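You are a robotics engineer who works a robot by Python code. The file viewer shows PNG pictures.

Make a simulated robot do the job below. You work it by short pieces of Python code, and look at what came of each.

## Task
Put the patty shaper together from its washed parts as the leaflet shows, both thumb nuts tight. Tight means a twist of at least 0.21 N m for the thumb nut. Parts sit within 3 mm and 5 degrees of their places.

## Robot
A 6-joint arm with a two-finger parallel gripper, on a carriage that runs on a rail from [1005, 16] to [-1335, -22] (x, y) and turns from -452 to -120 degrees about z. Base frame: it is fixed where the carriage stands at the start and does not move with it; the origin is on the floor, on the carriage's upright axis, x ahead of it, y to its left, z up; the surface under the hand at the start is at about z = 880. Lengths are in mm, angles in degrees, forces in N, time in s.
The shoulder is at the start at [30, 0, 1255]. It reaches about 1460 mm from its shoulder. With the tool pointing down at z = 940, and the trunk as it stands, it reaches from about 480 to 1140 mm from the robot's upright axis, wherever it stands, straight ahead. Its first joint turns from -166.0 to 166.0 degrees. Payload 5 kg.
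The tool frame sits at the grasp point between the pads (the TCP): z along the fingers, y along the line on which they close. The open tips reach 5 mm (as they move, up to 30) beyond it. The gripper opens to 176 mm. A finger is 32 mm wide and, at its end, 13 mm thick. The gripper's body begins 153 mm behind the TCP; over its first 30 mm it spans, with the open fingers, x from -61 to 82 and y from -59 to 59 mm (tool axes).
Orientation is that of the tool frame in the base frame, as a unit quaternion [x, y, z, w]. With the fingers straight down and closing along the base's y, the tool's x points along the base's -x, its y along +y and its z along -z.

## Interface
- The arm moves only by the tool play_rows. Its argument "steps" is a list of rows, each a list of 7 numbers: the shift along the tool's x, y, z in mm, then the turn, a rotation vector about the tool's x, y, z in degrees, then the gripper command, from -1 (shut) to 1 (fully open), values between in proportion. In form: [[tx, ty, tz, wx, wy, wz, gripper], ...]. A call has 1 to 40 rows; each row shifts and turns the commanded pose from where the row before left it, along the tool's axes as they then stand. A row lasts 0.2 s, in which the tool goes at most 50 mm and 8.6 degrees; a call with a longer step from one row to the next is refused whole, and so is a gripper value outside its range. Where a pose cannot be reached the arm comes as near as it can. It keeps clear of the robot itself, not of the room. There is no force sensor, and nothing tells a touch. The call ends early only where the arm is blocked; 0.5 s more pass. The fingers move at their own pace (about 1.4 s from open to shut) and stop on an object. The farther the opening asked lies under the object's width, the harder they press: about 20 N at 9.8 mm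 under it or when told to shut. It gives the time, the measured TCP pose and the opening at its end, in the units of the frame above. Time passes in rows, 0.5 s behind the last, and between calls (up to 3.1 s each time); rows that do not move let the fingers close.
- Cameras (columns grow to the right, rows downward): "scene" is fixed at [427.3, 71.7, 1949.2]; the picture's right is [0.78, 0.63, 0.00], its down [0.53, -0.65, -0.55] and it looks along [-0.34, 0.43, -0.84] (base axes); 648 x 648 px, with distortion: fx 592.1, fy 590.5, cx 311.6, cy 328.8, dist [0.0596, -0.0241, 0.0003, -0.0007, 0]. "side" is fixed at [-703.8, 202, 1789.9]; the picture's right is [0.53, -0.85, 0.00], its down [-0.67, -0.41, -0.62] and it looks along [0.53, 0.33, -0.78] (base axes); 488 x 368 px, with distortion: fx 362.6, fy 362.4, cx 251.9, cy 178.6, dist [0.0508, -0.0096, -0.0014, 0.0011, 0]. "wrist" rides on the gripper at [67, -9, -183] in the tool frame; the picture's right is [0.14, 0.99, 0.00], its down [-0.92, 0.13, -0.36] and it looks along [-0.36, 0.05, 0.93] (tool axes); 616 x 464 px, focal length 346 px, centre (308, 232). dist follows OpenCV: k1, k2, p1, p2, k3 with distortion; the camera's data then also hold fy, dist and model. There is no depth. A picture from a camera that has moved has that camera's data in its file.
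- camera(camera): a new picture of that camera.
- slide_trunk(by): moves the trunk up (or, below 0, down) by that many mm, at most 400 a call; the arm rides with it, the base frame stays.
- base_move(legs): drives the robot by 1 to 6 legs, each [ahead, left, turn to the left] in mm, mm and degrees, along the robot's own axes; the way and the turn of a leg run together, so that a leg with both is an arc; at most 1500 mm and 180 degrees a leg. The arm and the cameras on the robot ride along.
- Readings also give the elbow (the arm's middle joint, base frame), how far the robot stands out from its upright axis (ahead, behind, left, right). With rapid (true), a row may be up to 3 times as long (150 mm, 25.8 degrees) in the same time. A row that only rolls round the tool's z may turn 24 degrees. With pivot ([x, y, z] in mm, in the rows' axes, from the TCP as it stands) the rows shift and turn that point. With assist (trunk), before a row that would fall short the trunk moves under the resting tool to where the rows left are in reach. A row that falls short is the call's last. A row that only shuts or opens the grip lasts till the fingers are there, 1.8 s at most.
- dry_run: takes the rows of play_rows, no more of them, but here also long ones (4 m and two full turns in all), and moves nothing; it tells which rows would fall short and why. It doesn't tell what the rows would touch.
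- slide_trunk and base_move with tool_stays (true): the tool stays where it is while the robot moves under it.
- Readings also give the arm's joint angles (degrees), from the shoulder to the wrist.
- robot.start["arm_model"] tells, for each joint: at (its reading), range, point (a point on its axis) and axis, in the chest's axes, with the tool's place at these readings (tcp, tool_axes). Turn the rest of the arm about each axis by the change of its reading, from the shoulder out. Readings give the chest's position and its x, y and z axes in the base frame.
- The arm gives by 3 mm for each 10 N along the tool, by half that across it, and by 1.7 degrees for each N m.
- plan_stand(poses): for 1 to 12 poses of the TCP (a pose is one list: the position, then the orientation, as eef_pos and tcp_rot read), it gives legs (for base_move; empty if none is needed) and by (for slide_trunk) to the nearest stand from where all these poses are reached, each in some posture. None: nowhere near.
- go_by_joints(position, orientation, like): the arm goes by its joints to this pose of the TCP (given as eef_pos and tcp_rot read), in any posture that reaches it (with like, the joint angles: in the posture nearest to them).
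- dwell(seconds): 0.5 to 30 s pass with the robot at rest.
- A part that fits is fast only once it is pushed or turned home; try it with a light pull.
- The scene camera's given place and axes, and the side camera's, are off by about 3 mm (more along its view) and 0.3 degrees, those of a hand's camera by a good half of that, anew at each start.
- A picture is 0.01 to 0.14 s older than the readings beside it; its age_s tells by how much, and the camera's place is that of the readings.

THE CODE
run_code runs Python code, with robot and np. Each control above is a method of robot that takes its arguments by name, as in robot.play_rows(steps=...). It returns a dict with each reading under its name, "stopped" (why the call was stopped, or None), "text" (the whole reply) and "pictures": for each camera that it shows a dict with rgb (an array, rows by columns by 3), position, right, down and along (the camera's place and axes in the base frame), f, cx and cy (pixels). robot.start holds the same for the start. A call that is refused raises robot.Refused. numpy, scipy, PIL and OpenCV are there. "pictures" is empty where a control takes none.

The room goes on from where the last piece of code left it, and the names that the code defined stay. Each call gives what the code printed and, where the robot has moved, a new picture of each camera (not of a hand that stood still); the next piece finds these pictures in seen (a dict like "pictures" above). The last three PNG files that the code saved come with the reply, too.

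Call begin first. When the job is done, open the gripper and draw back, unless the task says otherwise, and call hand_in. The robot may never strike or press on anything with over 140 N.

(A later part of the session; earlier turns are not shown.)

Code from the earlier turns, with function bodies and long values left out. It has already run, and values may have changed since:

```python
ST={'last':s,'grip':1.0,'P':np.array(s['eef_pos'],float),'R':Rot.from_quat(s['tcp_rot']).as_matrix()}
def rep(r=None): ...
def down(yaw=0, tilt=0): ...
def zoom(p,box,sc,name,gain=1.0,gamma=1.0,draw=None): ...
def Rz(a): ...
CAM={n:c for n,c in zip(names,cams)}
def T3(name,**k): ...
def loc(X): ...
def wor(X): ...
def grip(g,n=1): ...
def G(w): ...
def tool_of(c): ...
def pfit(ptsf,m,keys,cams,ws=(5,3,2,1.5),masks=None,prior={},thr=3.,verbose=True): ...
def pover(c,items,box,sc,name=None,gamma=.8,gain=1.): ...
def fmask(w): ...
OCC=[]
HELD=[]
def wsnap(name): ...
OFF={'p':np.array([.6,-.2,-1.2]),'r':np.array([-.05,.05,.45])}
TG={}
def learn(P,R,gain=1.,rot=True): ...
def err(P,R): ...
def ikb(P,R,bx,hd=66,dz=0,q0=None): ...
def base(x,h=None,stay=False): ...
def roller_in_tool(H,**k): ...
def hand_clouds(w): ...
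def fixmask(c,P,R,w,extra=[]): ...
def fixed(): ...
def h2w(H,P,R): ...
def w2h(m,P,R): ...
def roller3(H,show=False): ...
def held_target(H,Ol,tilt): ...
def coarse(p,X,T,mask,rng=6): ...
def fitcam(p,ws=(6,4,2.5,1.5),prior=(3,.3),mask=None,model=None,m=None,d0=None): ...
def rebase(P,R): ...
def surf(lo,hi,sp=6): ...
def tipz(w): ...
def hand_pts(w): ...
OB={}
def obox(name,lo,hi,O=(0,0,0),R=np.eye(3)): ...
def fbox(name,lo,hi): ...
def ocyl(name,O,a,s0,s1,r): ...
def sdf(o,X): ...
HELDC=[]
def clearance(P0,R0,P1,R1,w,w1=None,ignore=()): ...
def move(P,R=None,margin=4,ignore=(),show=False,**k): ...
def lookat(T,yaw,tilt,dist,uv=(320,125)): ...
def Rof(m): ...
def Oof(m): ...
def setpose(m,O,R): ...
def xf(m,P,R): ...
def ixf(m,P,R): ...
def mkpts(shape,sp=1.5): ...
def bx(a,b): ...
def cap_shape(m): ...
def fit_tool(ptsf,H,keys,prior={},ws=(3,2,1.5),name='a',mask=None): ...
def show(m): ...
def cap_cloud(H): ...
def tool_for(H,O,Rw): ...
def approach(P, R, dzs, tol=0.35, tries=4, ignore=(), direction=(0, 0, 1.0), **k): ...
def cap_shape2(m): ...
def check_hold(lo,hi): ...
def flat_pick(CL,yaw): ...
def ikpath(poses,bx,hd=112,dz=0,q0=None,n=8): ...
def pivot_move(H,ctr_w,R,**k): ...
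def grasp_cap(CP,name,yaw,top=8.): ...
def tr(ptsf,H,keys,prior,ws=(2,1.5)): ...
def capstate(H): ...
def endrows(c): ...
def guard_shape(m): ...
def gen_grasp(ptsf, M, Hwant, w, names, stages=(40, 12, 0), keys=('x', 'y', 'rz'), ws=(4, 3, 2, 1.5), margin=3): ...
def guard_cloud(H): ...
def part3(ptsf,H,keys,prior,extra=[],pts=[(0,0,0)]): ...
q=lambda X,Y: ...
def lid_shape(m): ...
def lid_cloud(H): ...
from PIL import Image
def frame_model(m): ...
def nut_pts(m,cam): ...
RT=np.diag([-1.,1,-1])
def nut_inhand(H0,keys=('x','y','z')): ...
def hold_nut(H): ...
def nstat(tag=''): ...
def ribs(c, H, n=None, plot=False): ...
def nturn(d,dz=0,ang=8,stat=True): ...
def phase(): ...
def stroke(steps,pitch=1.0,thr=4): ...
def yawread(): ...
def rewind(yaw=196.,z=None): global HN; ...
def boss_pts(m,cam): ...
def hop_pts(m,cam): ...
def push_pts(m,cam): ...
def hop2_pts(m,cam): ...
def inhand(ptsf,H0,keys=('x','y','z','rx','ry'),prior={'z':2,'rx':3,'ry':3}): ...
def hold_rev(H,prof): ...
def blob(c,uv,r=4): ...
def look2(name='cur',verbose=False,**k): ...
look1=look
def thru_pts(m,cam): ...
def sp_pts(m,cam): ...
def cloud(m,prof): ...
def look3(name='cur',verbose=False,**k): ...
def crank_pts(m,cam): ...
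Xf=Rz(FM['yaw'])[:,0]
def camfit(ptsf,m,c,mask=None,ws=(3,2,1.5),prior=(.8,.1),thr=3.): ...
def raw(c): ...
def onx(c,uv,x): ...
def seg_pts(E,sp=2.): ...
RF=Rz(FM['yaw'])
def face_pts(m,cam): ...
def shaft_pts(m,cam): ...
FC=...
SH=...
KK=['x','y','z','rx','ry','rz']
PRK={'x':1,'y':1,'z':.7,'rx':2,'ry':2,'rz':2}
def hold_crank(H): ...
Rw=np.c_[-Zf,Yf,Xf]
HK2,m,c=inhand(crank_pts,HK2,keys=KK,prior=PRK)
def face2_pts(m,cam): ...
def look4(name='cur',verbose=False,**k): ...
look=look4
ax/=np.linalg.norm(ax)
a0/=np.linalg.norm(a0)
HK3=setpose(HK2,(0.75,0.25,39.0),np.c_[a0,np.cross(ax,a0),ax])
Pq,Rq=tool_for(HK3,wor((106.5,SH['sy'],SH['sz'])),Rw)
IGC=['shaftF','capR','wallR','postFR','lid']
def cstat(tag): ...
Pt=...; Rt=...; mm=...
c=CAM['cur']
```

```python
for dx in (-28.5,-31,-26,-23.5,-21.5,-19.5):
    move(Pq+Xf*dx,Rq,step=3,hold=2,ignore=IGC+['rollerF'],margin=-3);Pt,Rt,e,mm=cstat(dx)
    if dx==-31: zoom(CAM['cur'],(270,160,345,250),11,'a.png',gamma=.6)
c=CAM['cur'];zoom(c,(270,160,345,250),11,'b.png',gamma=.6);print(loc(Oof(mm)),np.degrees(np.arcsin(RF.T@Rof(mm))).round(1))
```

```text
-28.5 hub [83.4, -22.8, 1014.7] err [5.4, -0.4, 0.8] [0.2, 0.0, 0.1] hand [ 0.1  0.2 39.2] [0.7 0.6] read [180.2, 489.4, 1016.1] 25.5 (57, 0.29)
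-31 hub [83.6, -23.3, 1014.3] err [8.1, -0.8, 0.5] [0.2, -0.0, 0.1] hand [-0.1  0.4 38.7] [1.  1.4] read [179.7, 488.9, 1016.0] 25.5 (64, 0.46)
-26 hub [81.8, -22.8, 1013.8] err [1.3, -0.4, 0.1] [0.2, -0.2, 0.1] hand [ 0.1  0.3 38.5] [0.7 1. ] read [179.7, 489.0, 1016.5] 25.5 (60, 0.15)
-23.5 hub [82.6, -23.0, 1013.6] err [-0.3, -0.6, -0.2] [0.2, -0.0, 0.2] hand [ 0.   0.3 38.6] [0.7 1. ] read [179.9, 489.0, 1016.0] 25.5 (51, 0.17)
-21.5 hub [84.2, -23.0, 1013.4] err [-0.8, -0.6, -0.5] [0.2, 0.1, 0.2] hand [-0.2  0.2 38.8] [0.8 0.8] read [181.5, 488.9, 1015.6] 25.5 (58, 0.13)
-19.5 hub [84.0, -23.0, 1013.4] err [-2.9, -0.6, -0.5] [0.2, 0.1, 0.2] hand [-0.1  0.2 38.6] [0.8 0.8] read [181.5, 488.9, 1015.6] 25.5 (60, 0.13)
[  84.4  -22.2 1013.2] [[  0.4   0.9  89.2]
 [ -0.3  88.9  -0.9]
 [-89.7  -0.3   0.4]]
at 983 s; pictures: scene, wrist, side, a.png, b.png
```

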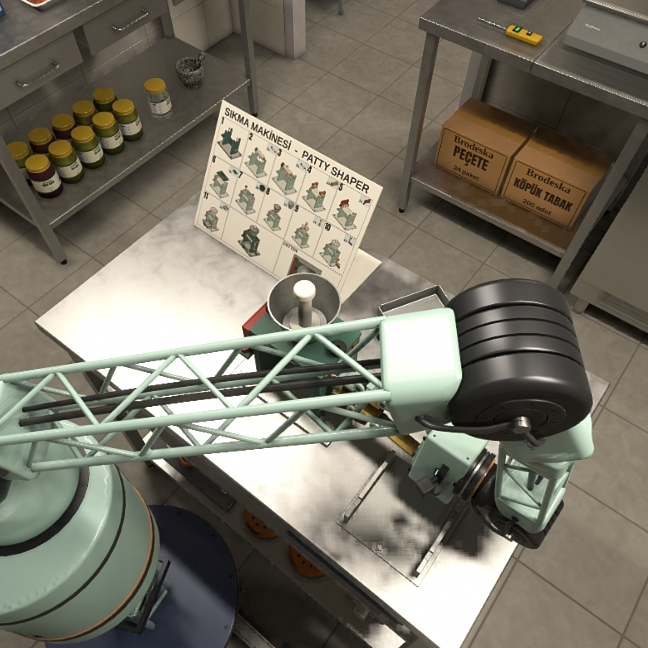

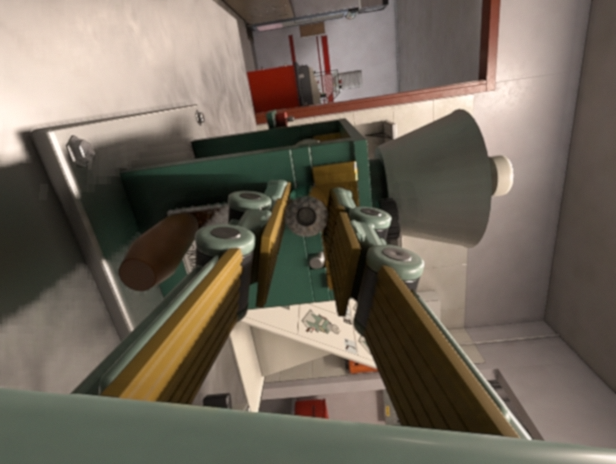

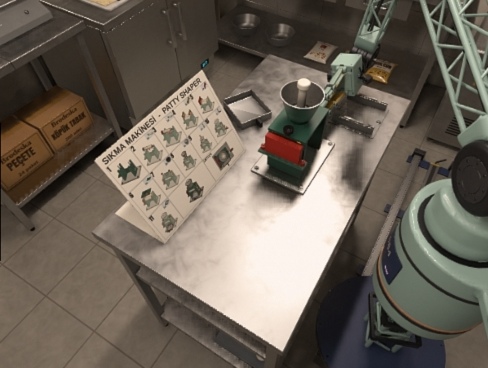

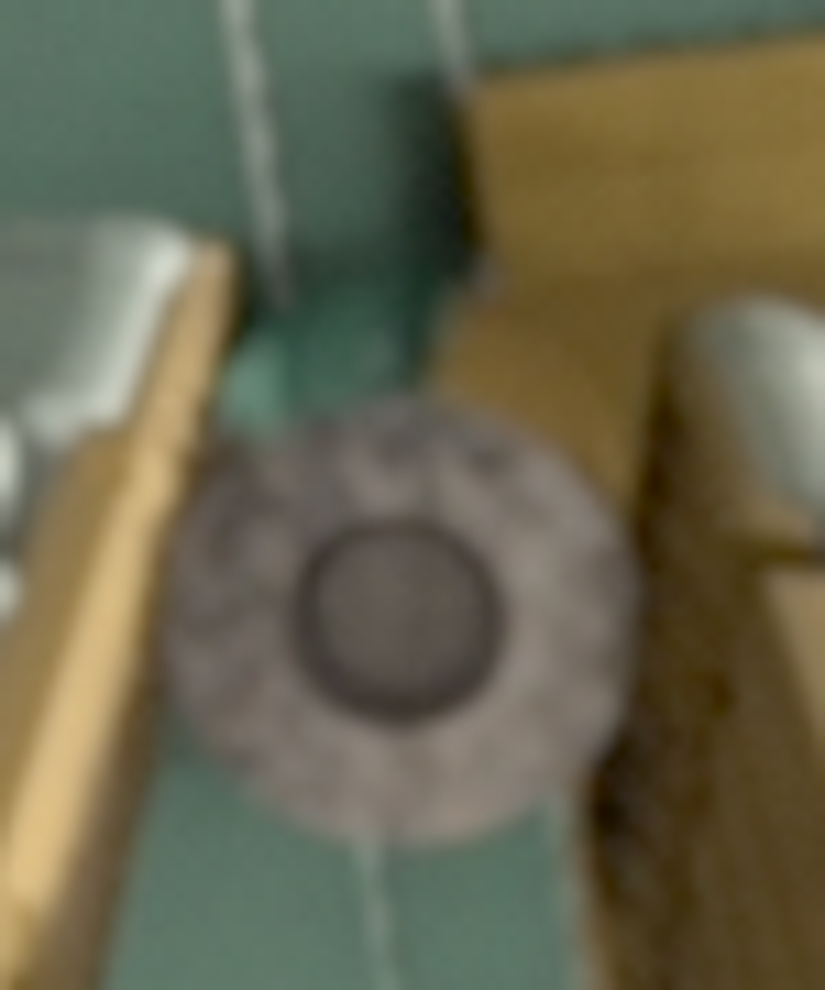

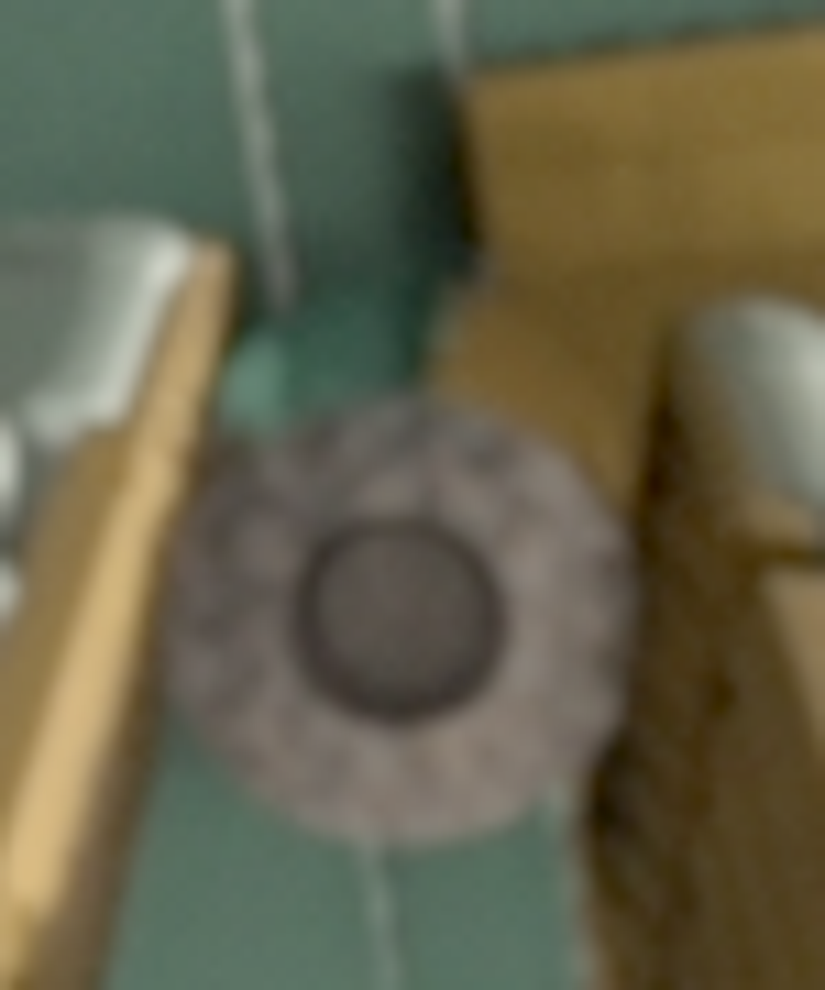

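```python
move(Pq+Xf*(-23.2),Rq,step=3,hold=2,ignore=IGC+['rollerF'],margin=-3);Pt,Rt,e,mm=cstat(-23.2)
grip(G(38),2);HELD.clear();HELDC.clear();MK=mm
O_=wor((0,-22.3,1013.6));ocyl('crankhub',O_,Xf,82,108,13.5);fbox('crank',(82,-32,923),(90,-13,1014));ocyl('crankh',wor((0,-22.3,933.6)),Xf,88,162,12.8)
move(Pq+Xf*(20),Rq,step=8,hold=1,ignore=['crankhub','shaftF'],margin=3,show=True)
move(Pq+Xf*(30),Rq,g=G(70),hold=3)
Pt,Rt=look();c=CAM['cur']
MK=pfit(crank_pts,MK,KK,[c],masks=[fmask(70)],ws=(3,2,1.5,1.2),prior={'x':.7,'y':1,'z':1,'rx':2,'ry':2,'rz':3});print(loc(Oof(MK)),np.degrees(np.arcsin(RF.T@Rof(MK))).round(1))
pover(c,[(crank_pts,MK)],(100,100,400,320),4,'a.png',gamma=.6)
```

```text
-23.2 hub [82.8, -22.6, 1013.4] err [-0.5, -0.1, -0.6] [0.1, 0.1, 0.2] hand [ 0.1  0.2 38.6] [0.8 0.8] read [179.9, 488.8, 1015.7] 25.5 (58, 0.21)
clear [(2.9, 'crank'), (9.0, 'capR'), (9.0, 'lid'), (13.4, 'postFR')]
Traceback (most recent call last):
  File "code167", line 4, in <module>
    move(Pq+Xf*(20),Rq,step=8,hold=1,ignore=['crankhub','shaftF'],margin=3,show=True)
    ~~~~^^^^^^^^^^^^^^^^^^^^^^^^^^^^^^^^^^^^^^^^^^^^^^^^^^^^^^^^^^^^^^^^^^^^^^^^^^^^^
  File "code39", line 68, in move
    if cl and cl[0][0]<margin: raise RuntimeError('too near: %s'%cl[:4])
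                               ^^^^^^^^^^^^^^^^^^^^^^^^^^^^^^^^^^^^^^^^^
RuntimeError: too near: [(2.9, 'crank'), (9.0, 'capR'), (9.0, 'lid'), (13.4, 'postFR')]
at 985 s; pictures: scene, wrist, side
```

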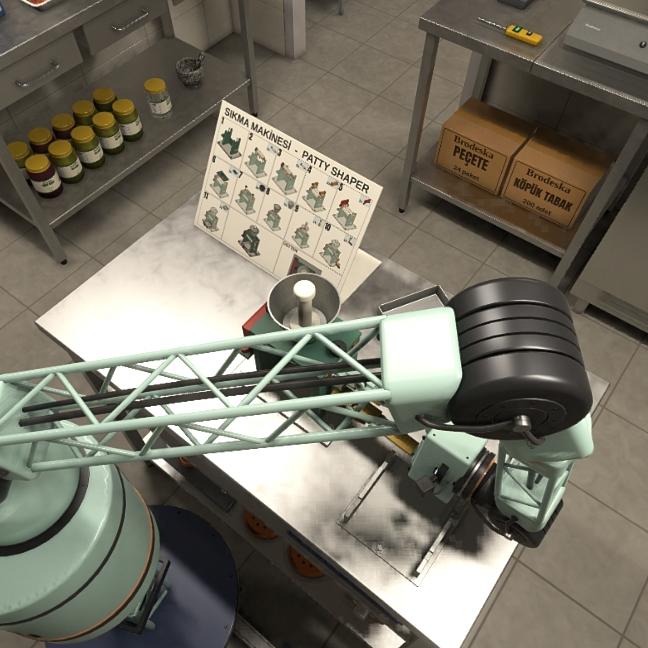

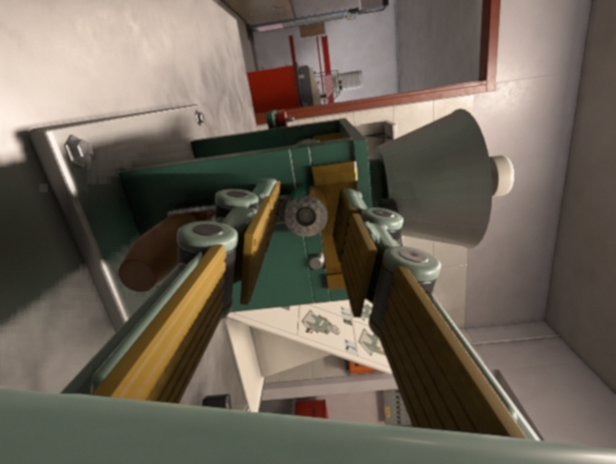

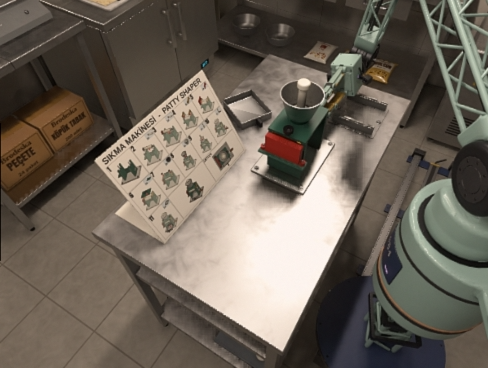

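```python
move(Pq+Xf*(25),Rq,step=8,hold=1,ignore=['crankhub','shaftF'],margin=2,show=True)
move(Pq+Xf*(50)+[0,0,25],Rq,hold=1,step=12,margin=8);move(TG['P'],Rq,g=G(130),hold=5,margin=3)
Pt,Rt=look();c=CAM['cur']
MK=pfit(crank_pts,MK,KK,[c],masks=[fmask(130)],ws=(3,2,1.5,1.2),prior={'x':.7,'y':1,'z':1,'rx':2,'ry':2,'rz':3});print(loc(Oof(MK)),np.degrees(np.arcsin(RF.T@Rof(MK))).round(1))
pover(c,[(crank_pts,MK)],(100,100,400,320),4,'a.png',gamma=.6);print(rep())
```

```text
clear [(2.9, 'crank'), (9.0, 'capR'), (9.0, 'lid'), (13.4, 'postFR')]
{'x': 140.86, 'y': 490.46, 'z': 1013.01, 'rx': 1.68, 'ry': -1.09, 'rz': -0.64} n 103 med 0.22
[  83.4  -22.1 1013. ] [[  1.    1.5  88.2]
 [ -0.6  88.6  -1.5]
 [-88.9  -0.6   1. ]]
t 990.6 pos [ 252.8  489.8 1040.7] cmd [ 252.9  489.8 1041.8] drot [-0.05, -0.17, 0.36] open 129.8 q [78.2, 66.3, 0.0, 93.2, 36.1, 105.3, -62.4] stop None
None
at 991 s; pictures: scene, wrist, side, a.png
```

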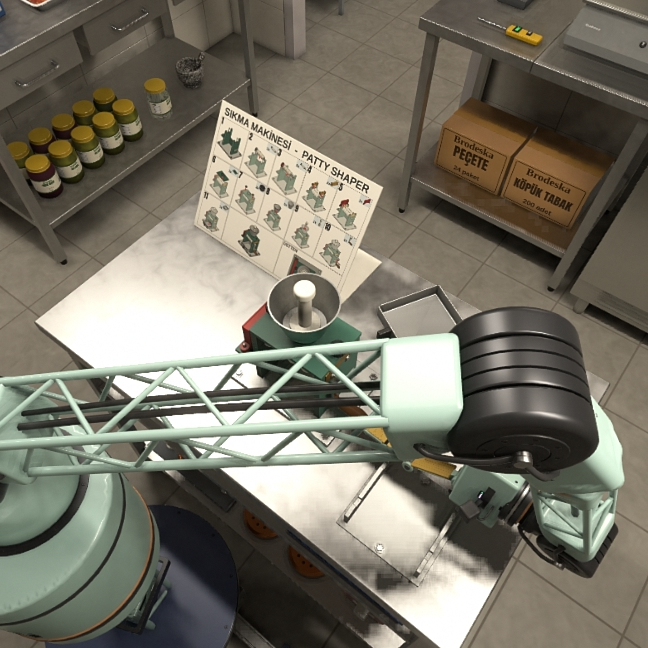

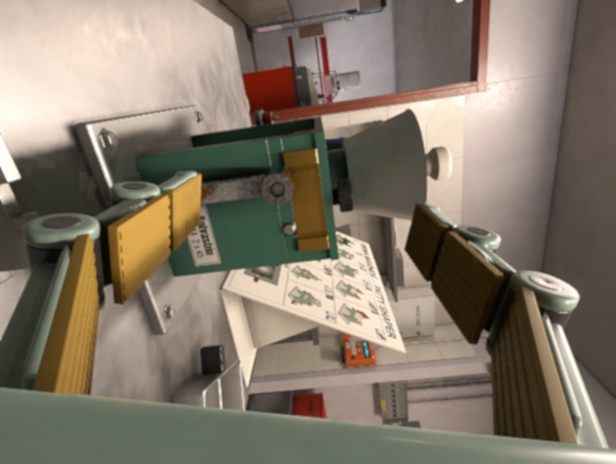

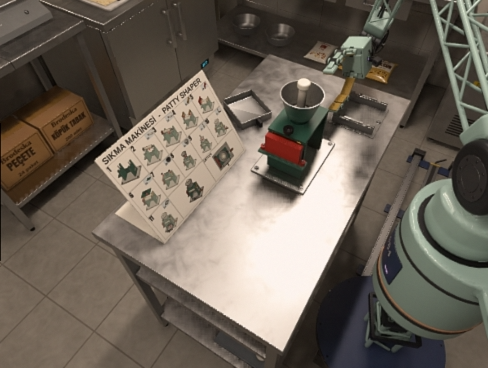

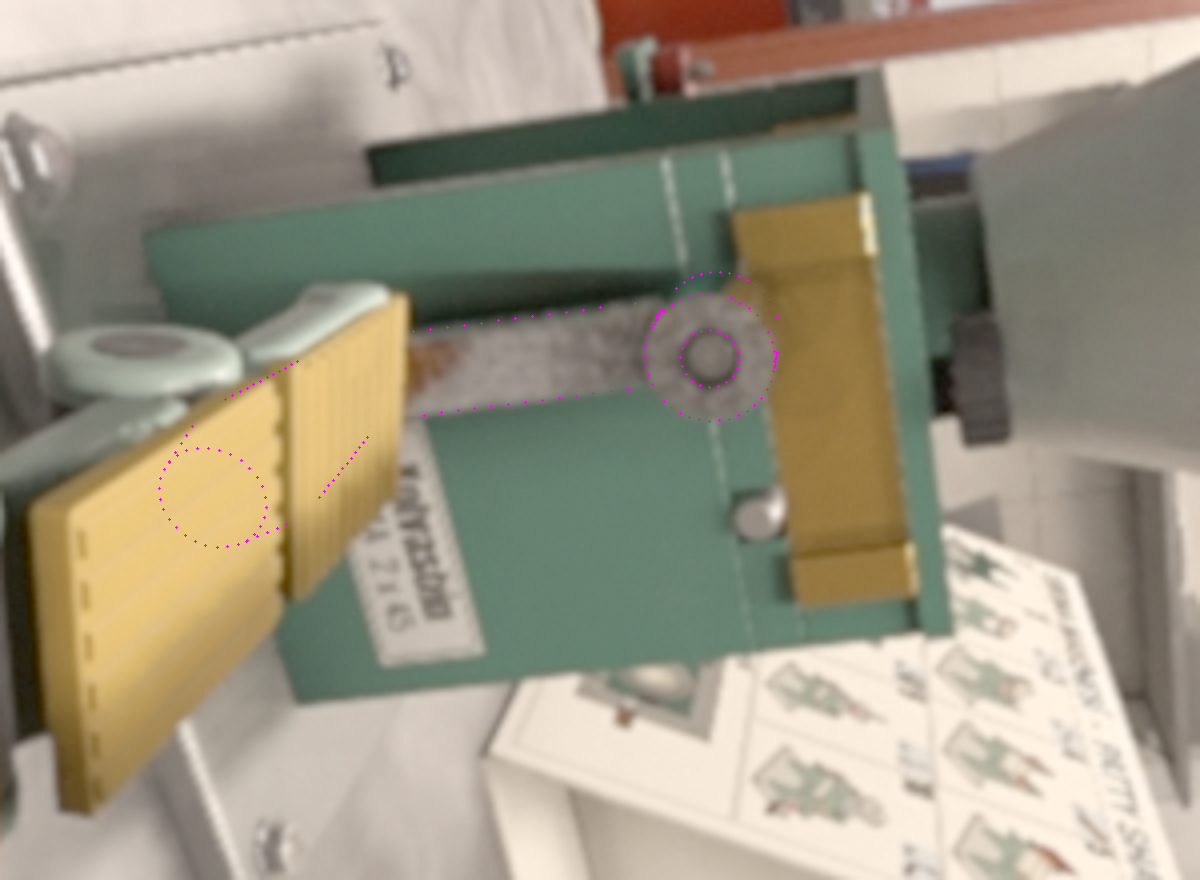

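```python
look=look1
OCC.append(np.array([wor((x,-22.3+y,z)) for x in (82,108) for y in (-14,14) for z in (923,1028)]));OCC.append(np.array([wor((x,-22.3+y,z)) for x in (82,163) for y in (-14,14) for z in (920,947)]))
move(TG['P']+[15,0,90],step=25,g=G(110))
move(np.array([290,600,1160.]),down(120,0),step=25,ang=6)
move(np.array([200,770,1080.]),down(146,0),step=30,hold=2,show=True,margin=15)
c=wsnap('t0');print(rep(),OB['leaflet'],OB['leaflet2'])
Image.fromarray(c['rgb']).resize((1232,928),Image.LANCZOS).save('a.png')
```

```text
clear []
t 998.0 pos [ 200.8  766.9 1079.6] cmd [ 199.9  768.  1082.3] drot [-0.3, -0.4, 0.19] open 109.6 q [43.8, 39.2, 0.0, 98.3, -0.4, 42.5, -77.2] stop None
None ('b', array([-210.,  153.,   -5.]), array([218., 153.,   7.]), array([  0., 675., 880.]), array([[ 1. ,  0. ,  0. ],
       [ 0. ,  0.5, -0.9],
       [ 0. ,  0.9,  0.5]])) ('b', array([-210.,  766.,  877.]), array([218.,  94.,   7.]), array([0., 0., 0.]), array([[1., 0., 0.],
       [0., 1., 0.],
       [0., 0., 1.]]))
at 998 s; pictures: scene, wrist, side, a.png
```

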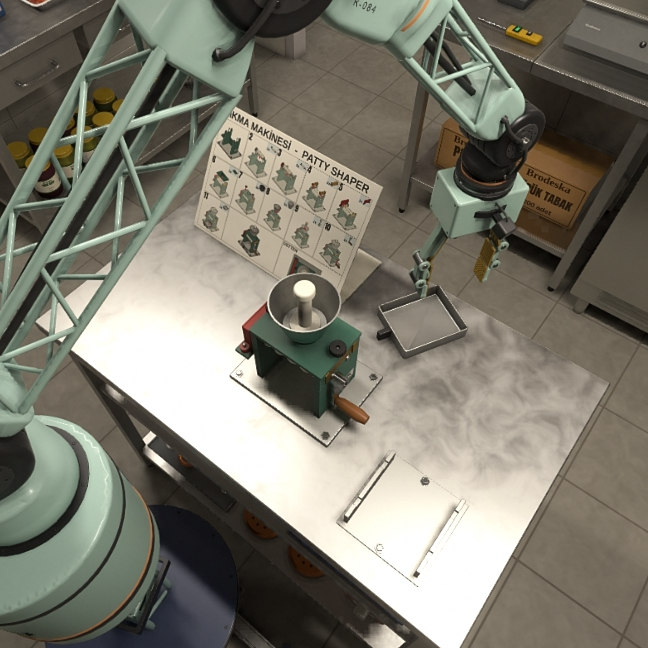

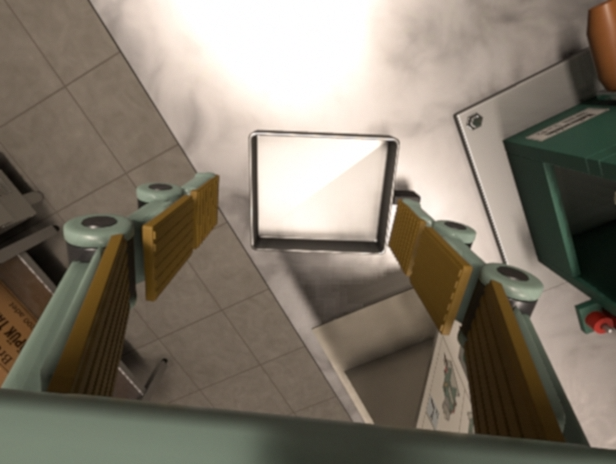

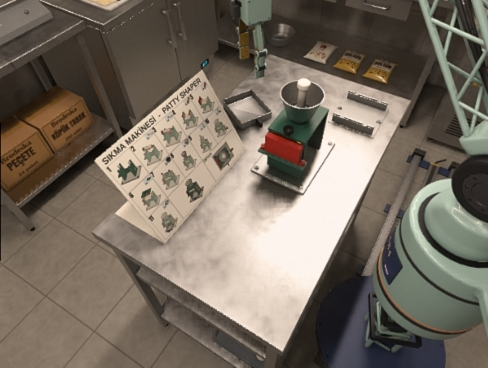

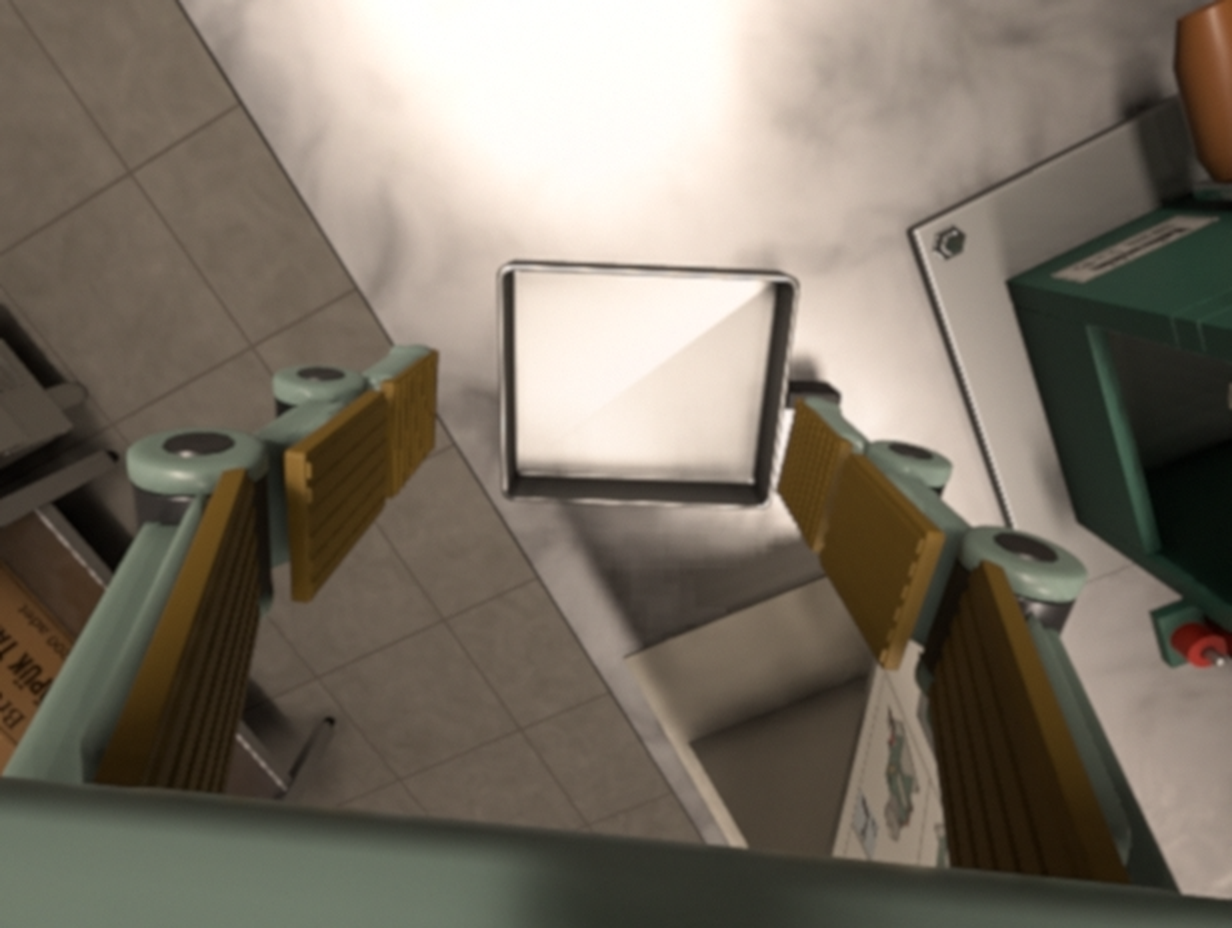

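```python
sc,sd=fixed();c=CAM['t0']
zoom(c,(235,115,435,265),6,'a.png',gamma=.7);zoom(CAM['k1'],(195,170,360,270),7,'b.png',gamma=.7);zoom(CAM['k0'],(215,260,390,410),6,'c.png',gamma=.7)
```

```text
at 998 s; pictures: a.png, b.png, c.png
```

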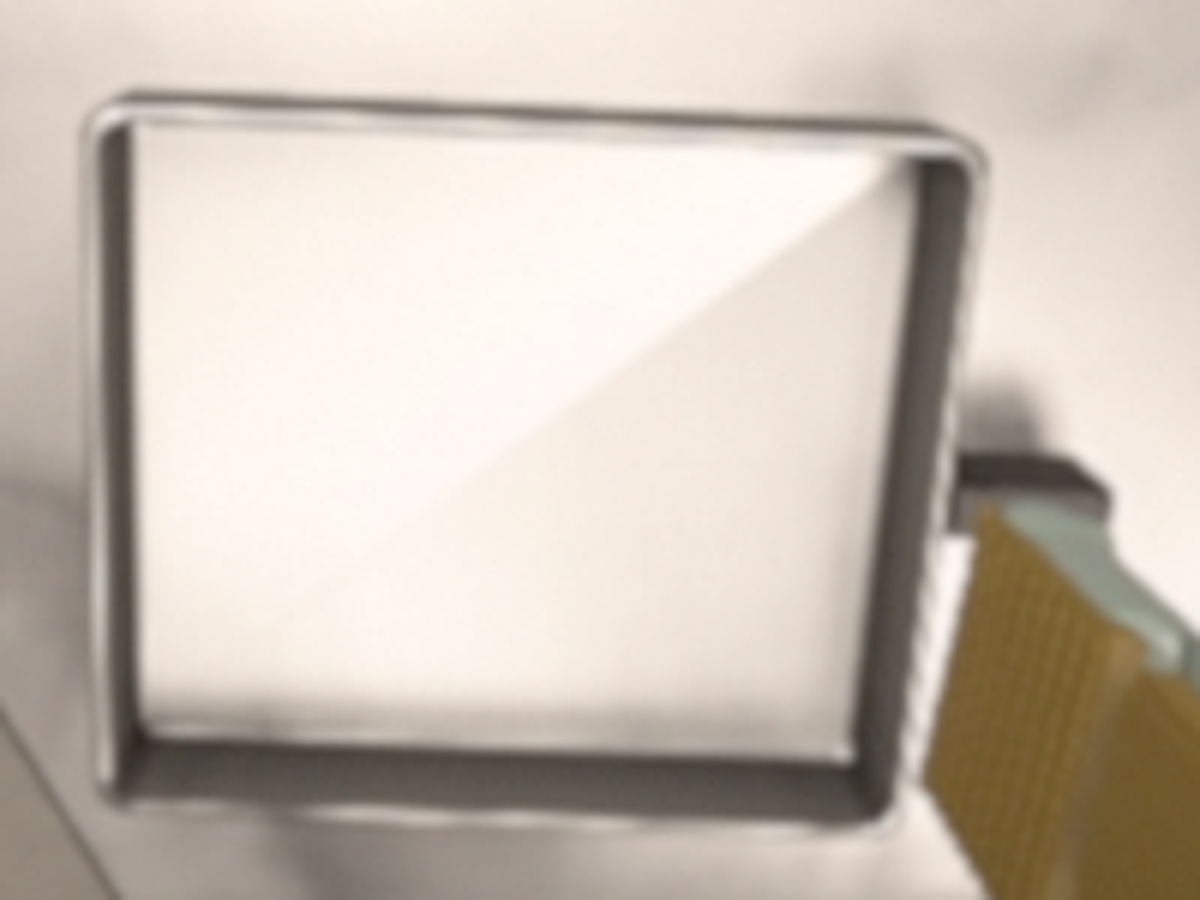

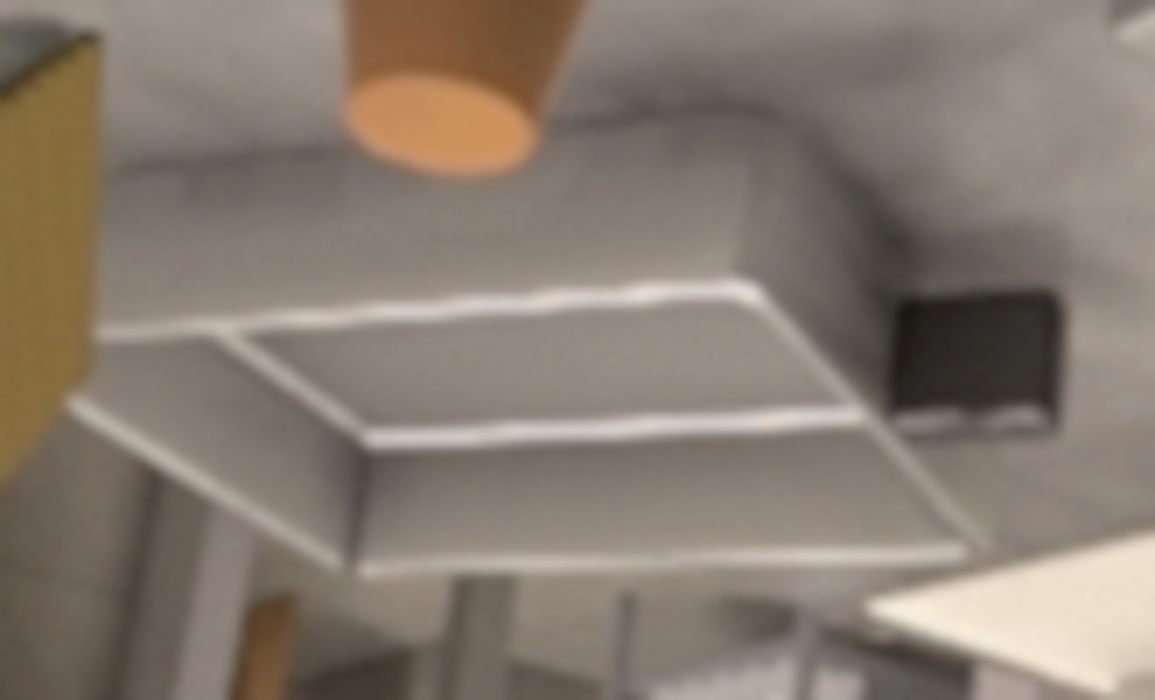

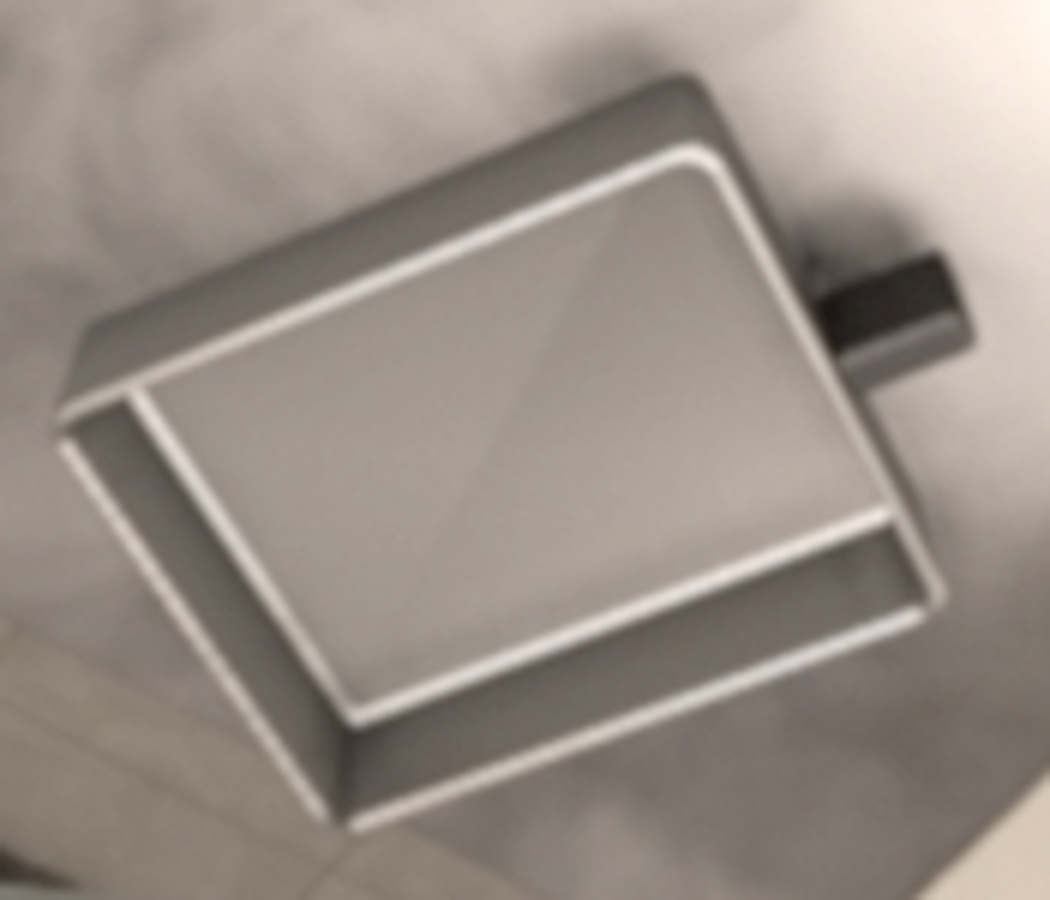

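```python
A_=lambda u,v:(235+u/6-.5,115+v/6-.5);B_=lambda u,v:(195+u/7-.5,170+v/7-.5);C_=lambda u,v:(215+u/6-.5,260+v/6-.5)
c1=T3('rimFR',t0=A_(985,148),k1=B_(752,288),k0=C_(708,142))
c2=T3('rimFL',t0=A_(900,828),k1=B_(985,548),k0=C_(945,603))
c3=T3('rimBL',t0=A_(105,803),k1=B_(350,572),k0=C_(335,838))
c4=T3('rimBR',t0=A_(92,110),k0=C_(52,424))
tb1=T3('tab top near',k1=B_(1055,412),k0=C_(962,312))
tb2=T3('tab bot near',k1=B_(1060,290),k0=C_(942,250))
tb3=T3('tab top far',k1=B_(1052,432),k0=C_(978,346))
bt=T3('bottom FR',k1=B_(755,110),k0=C_(695,68))
ctr=(c1+c2+c3+c4)/4;ax=(c3+c4-c1-c2)/2;print(ctr,np.linalg.norm(ax),np.linalg.norm(c1-c2),np.linalg.norm(c3-c4),np.degrees(np.arctan2(ax[1],ax[0])))
Rt_=Rz(np.degrees(np.arctan2(ax[1],ax[0])))
for p in (tb1,tb2,tb3,bt): print((Rt_.T@(p-ctr)).round(1))
```

```text
rimFR [187.4 672.5 911.5] local [133.1 159.  911.5] [[0.3, -0.2], [-0.2, -0.4], [0.0, 0.4]]
rimFL [ 79.3 731.  911.6] local [ 26.1 219.4 911.6] [[-0.7, -0.3], [0.6, 0.5], [-0.2, -0.4]]
rimBL [147.8 861.  912.3] local [ 96.8 348.2 912.3] [[-0.1, 0.4], [-0.3, 0.2], [0.3, -0.6]]
rimBR [257.  801.8 913.4] local [204.9 287.2 913.4] [[0.1, 0.0], [-0.1, -0.0]]
tab top near [121.5 673.5 909.7] local [ 67.2 161.2 909.7] [[-0.5, -0.1], [0.5, 0.0]]
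tab bot near [121.9 673.5 887.4] local [ 67.6 161.2 887.4] [[-0.3, -0.1], [0.3, -0.0]]
tab top far [115.3 678.2 910.6] local [ 61.1 166.  910.6] [[0.6, 0.2], [-0.7, -0.0]]
bottom FR [189.7 672.3 882.6] local [135.4 158.8 882.6] [[0.8, 0.2], [-0.8, -0.1]]
[167.9 766.6 912.2] 146.92056471314896 122.92652373266591 124.19377417037789 61.97868657076248
[-104.    -2.8   -2.5]
[-103.8   -3.1  -24.8]
[-102.8    4.9   -1.6]
[-73.  -63.5 -29.6]
at 998 s; pictures: none, as the robot has not moved
```

```python
def tray_shape(m):
    a,b,t,hf=m['a'],m['b'],m['t'],m['hf'];k=9
    E=[]
    for s_ in(-1,1):
        E+=[[(-a+k,s_*b,0),(a-k,s_*b,0)],[(s_*a,-b+k,0),(s_*a,b-k,0)],[(-a+k,s_*(b-t),0),(a-k,s_*(b-t),0)],[(s_*(a-t),-b+k,0),(s_*(a-t),b-k,0)]]
    x0,x1,w,z0,z1=-a-m['tl'],-a-1,m['tw'],m['tz0'],m['tz1']
    for y in(-w,w):
        for z in(z0,z1): E.append([(x0+1,y,z),(x1-1,y,z)])
        E.append([(x0,y,z0+1),(x0,y,z1-1)])
    for z in(z0,z1): E.append([(x0,-w+1,z),(x0,w-1,z)])
    B=[[(x0+.3,-w+.3,z0+.3),(x1,w-.3,z1-.3)],[(-a+.3,-b+.3,-32),(-a+t-.3,b-.3,-.3)]]
    return E,B,[]
tray_pts=mkpts(tray_shape,sp=2.5)
TR=setpose(dict(a=74.6,b=62.8,t=2.4,hf=28,tl=29.5,tw=4.5,tz0=-25,tz1=-2.3),ctr,Rt_)
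sc,sd=fixed();ms=[fmask(110),fmask(120),fmask(120)]
TR=pfit(tray_pts,TR,['x','y','z','rz','a','b','t','tl','tw','tz0','tz1'],[CAM['t0'],CAM['k0'],CAM['k1']],masks=ms,ws=(1.6,1.3,1.2),prior={'t':.3})
pover(CAM['t0'],[(tray_pts,TR)],(235,115,435,265),6,'a.png',gamma=.7);pover(CAM['k1'],[(tray_pts,TR)],(195,170,360,270),7,'b.png',gamma=.7);pover(CAM['k0'],[(tray_pts,TR)],(215,260,390,410),6,'c.png',gamma=.7)
move(np.array([230,700,1260.]),down(91,0),step=30)
base(-520,stay=True)
```

```text
{'x': 167.07, 'y': 766.7, 'z': 913.05, 'rz': -0.04, 'a': 75.31, 'b': 63.5, 't': 3.28, 'tl': 28.44, 'tw': 4.31, 'tz0': -25.17, 'tz1': -3.38} n 956 med 0.22
['robot x, y, heading: [-523.6, -9.5, 112.3]', 'chest position: [-522.5, -7.6, 1255.4]']
t 1009.5 pos [ 228.5  696.7 1263.4] cmd [ 228.5  696.7 1263.4] drot [0.0, 0.0, 0.0] open 109.6 q [70.8, 53.2, 0.0, 43.8, 0.3, 83.1, -49.6] stop None
at 1010 s; pictures: scene, wrist, side, a.png, b.png, c.png
```

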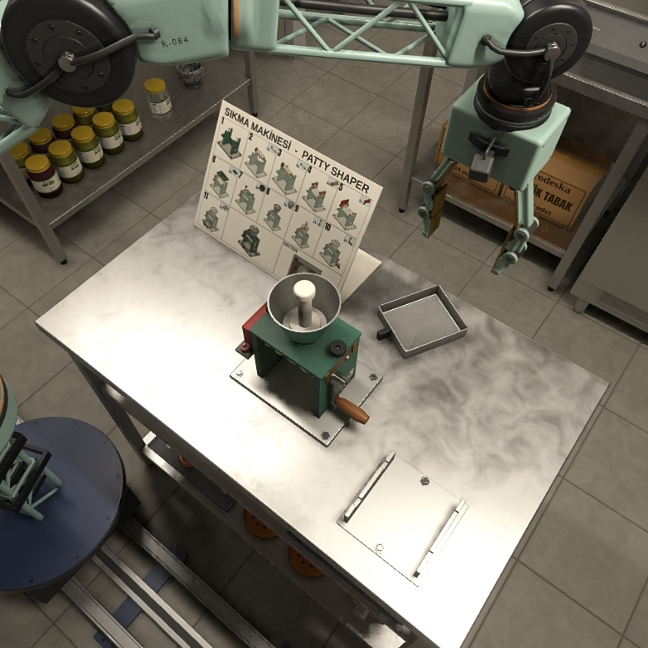

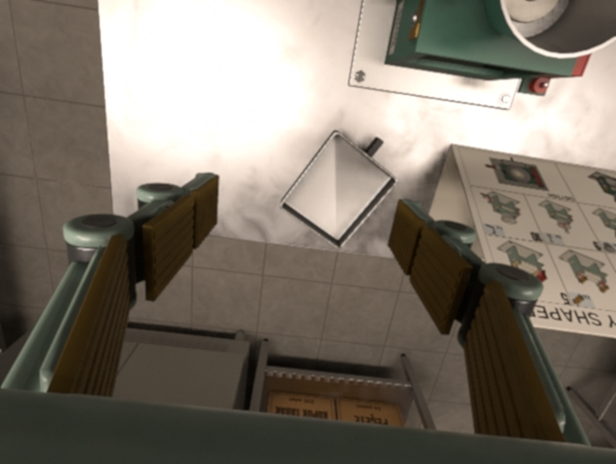

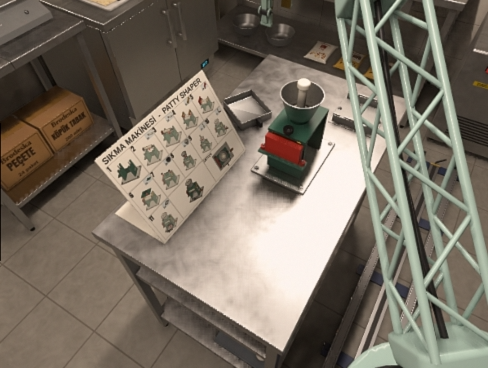

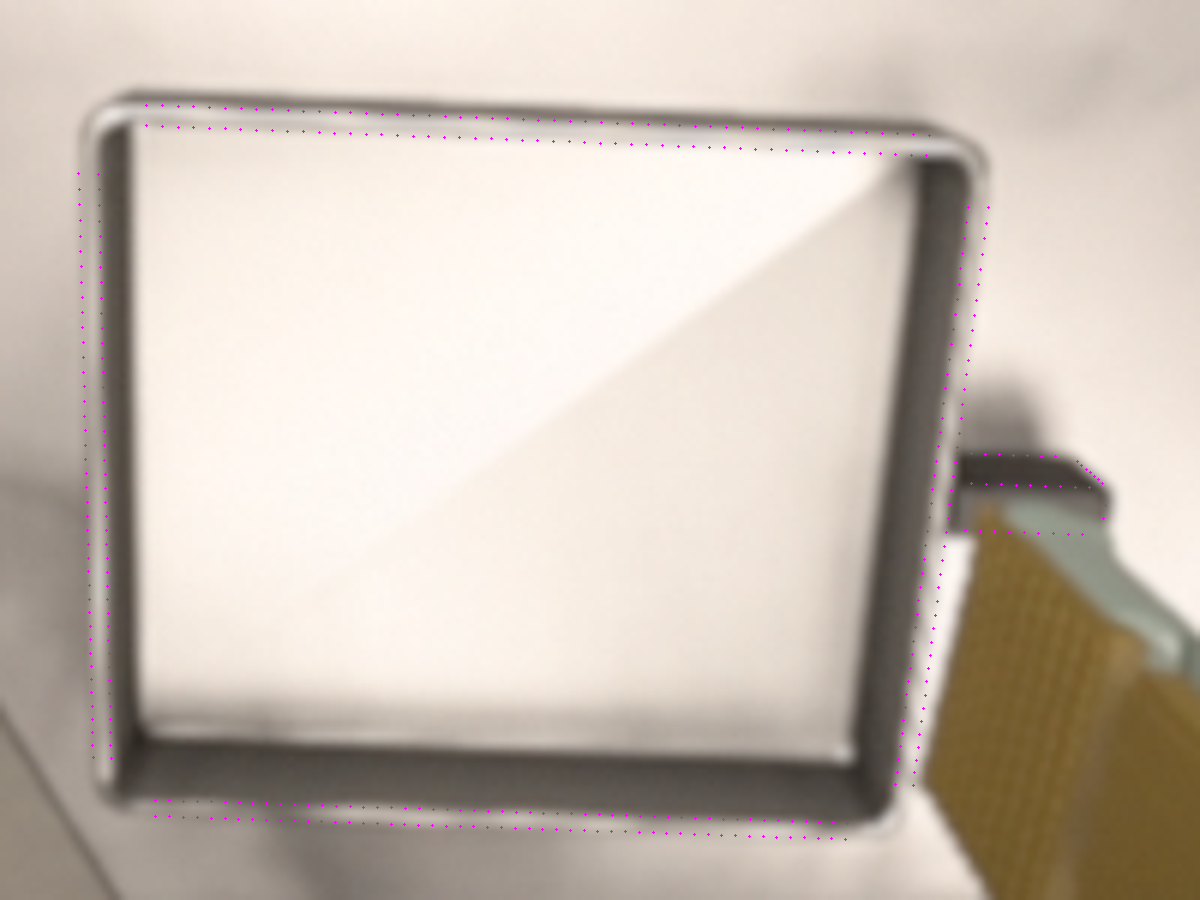

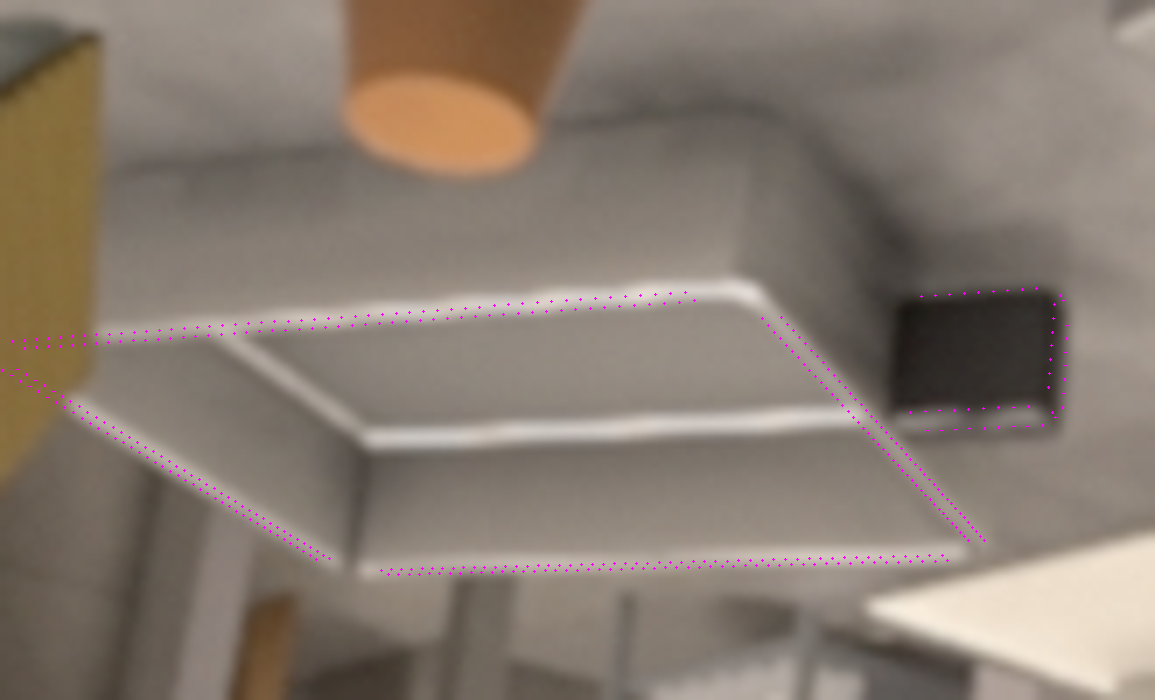

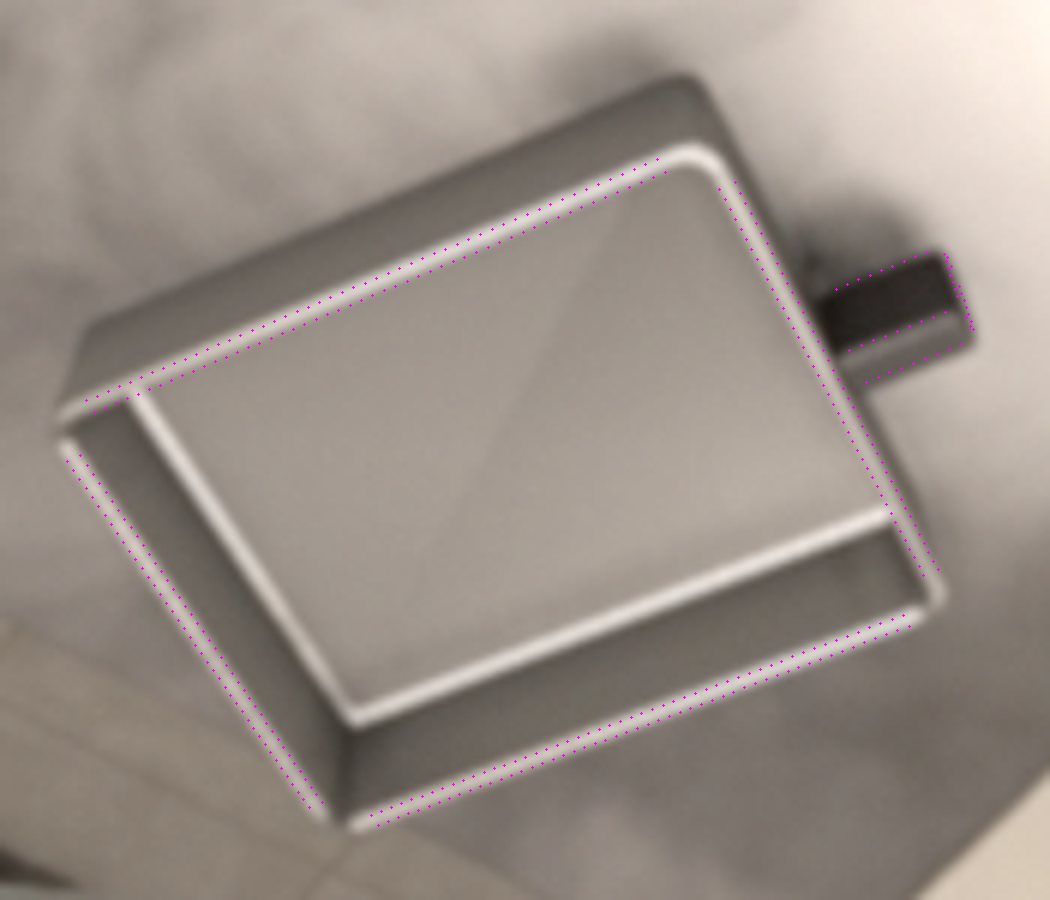

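```python
Pt,Rt=look();learn(Pt,Rt)
TR=setpose(TR,Oof(TR),Rof(TR))
obox('tray',(-75.3,-63.3,870),(75.3,63.3,913),(TR['x'],TR['y'],0),Rof(TR));obox('traytab',(-104,-4.5,887),(-75,4.5,910),(TR['x'],TR['y'],0),Rof(TR))
HTw=setpose(TR,(-33,0,-6.5),RT)
P,R=tool_for(HTw,Oof(TR),Rof(TR));print(P,clearance(P+[0,0,200],R,P,R,150)[:5],ikb(P,R,-523,112,0,[70,50,0,70,0,50,-20]))
move(P+[0,0,300],R,step=30,g=G(150))
H,c=gen_grasp(tray_pts,TR,HTw,150,['tray'],stages=(60,25,0),keys=('x','y','rz'),ws=(3,2,1.5),margin=3)
m=xf(H,*tool_of(c));pover(c,[(tray_pts,m)],(150,60,470,400),3,'a.png',gamma=.7);print(rep())
```

```text
cur tool [229.35, 696.5, 1262.96] -cmd [0.85, -0.2, -0.44] rot-cmd [0.19, -0.05, -0.13] ([-0.24, -0.24, 0.76], 202, np.float64(0.31))
[151.5 737.6 906.5] [(11.7, 'tray'), (13.9, 'table'), (41.0, 'leaflet'), (52.7, 'lid'), (58.3, 'leaflet2')] (array([ 65.7,  63.5,   0. ,  66. ,   0. ,  50.5, -15.6]), np.float64(0.0))
 in tool ([-33.53, -1.85, 53.45], [-179.94, 0.04, 179.87]) want [-33.    0.   53.5]
 in tool ([-30.72, -0.07, 17.59], [-179.94, 0.02, 179.94]) want [-33.    0.   18.5]
 in tool ([-33.63, 0.96, -7.16], [-179.85, 0.03, 179.88]) want [-33.    0.   -6.5]
t 1017.1 pos [153.3 735.  905.8] cmd [151.7 735.4 907.7] drot [0.0, -0.17, -0.12] open 149.6 q [66.1, 63.3, 0.0, 66.4, -0.1, 50.3, -15.7] stop None
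None
at 1017 s; pictures: scene, wrist, side, a.png
```

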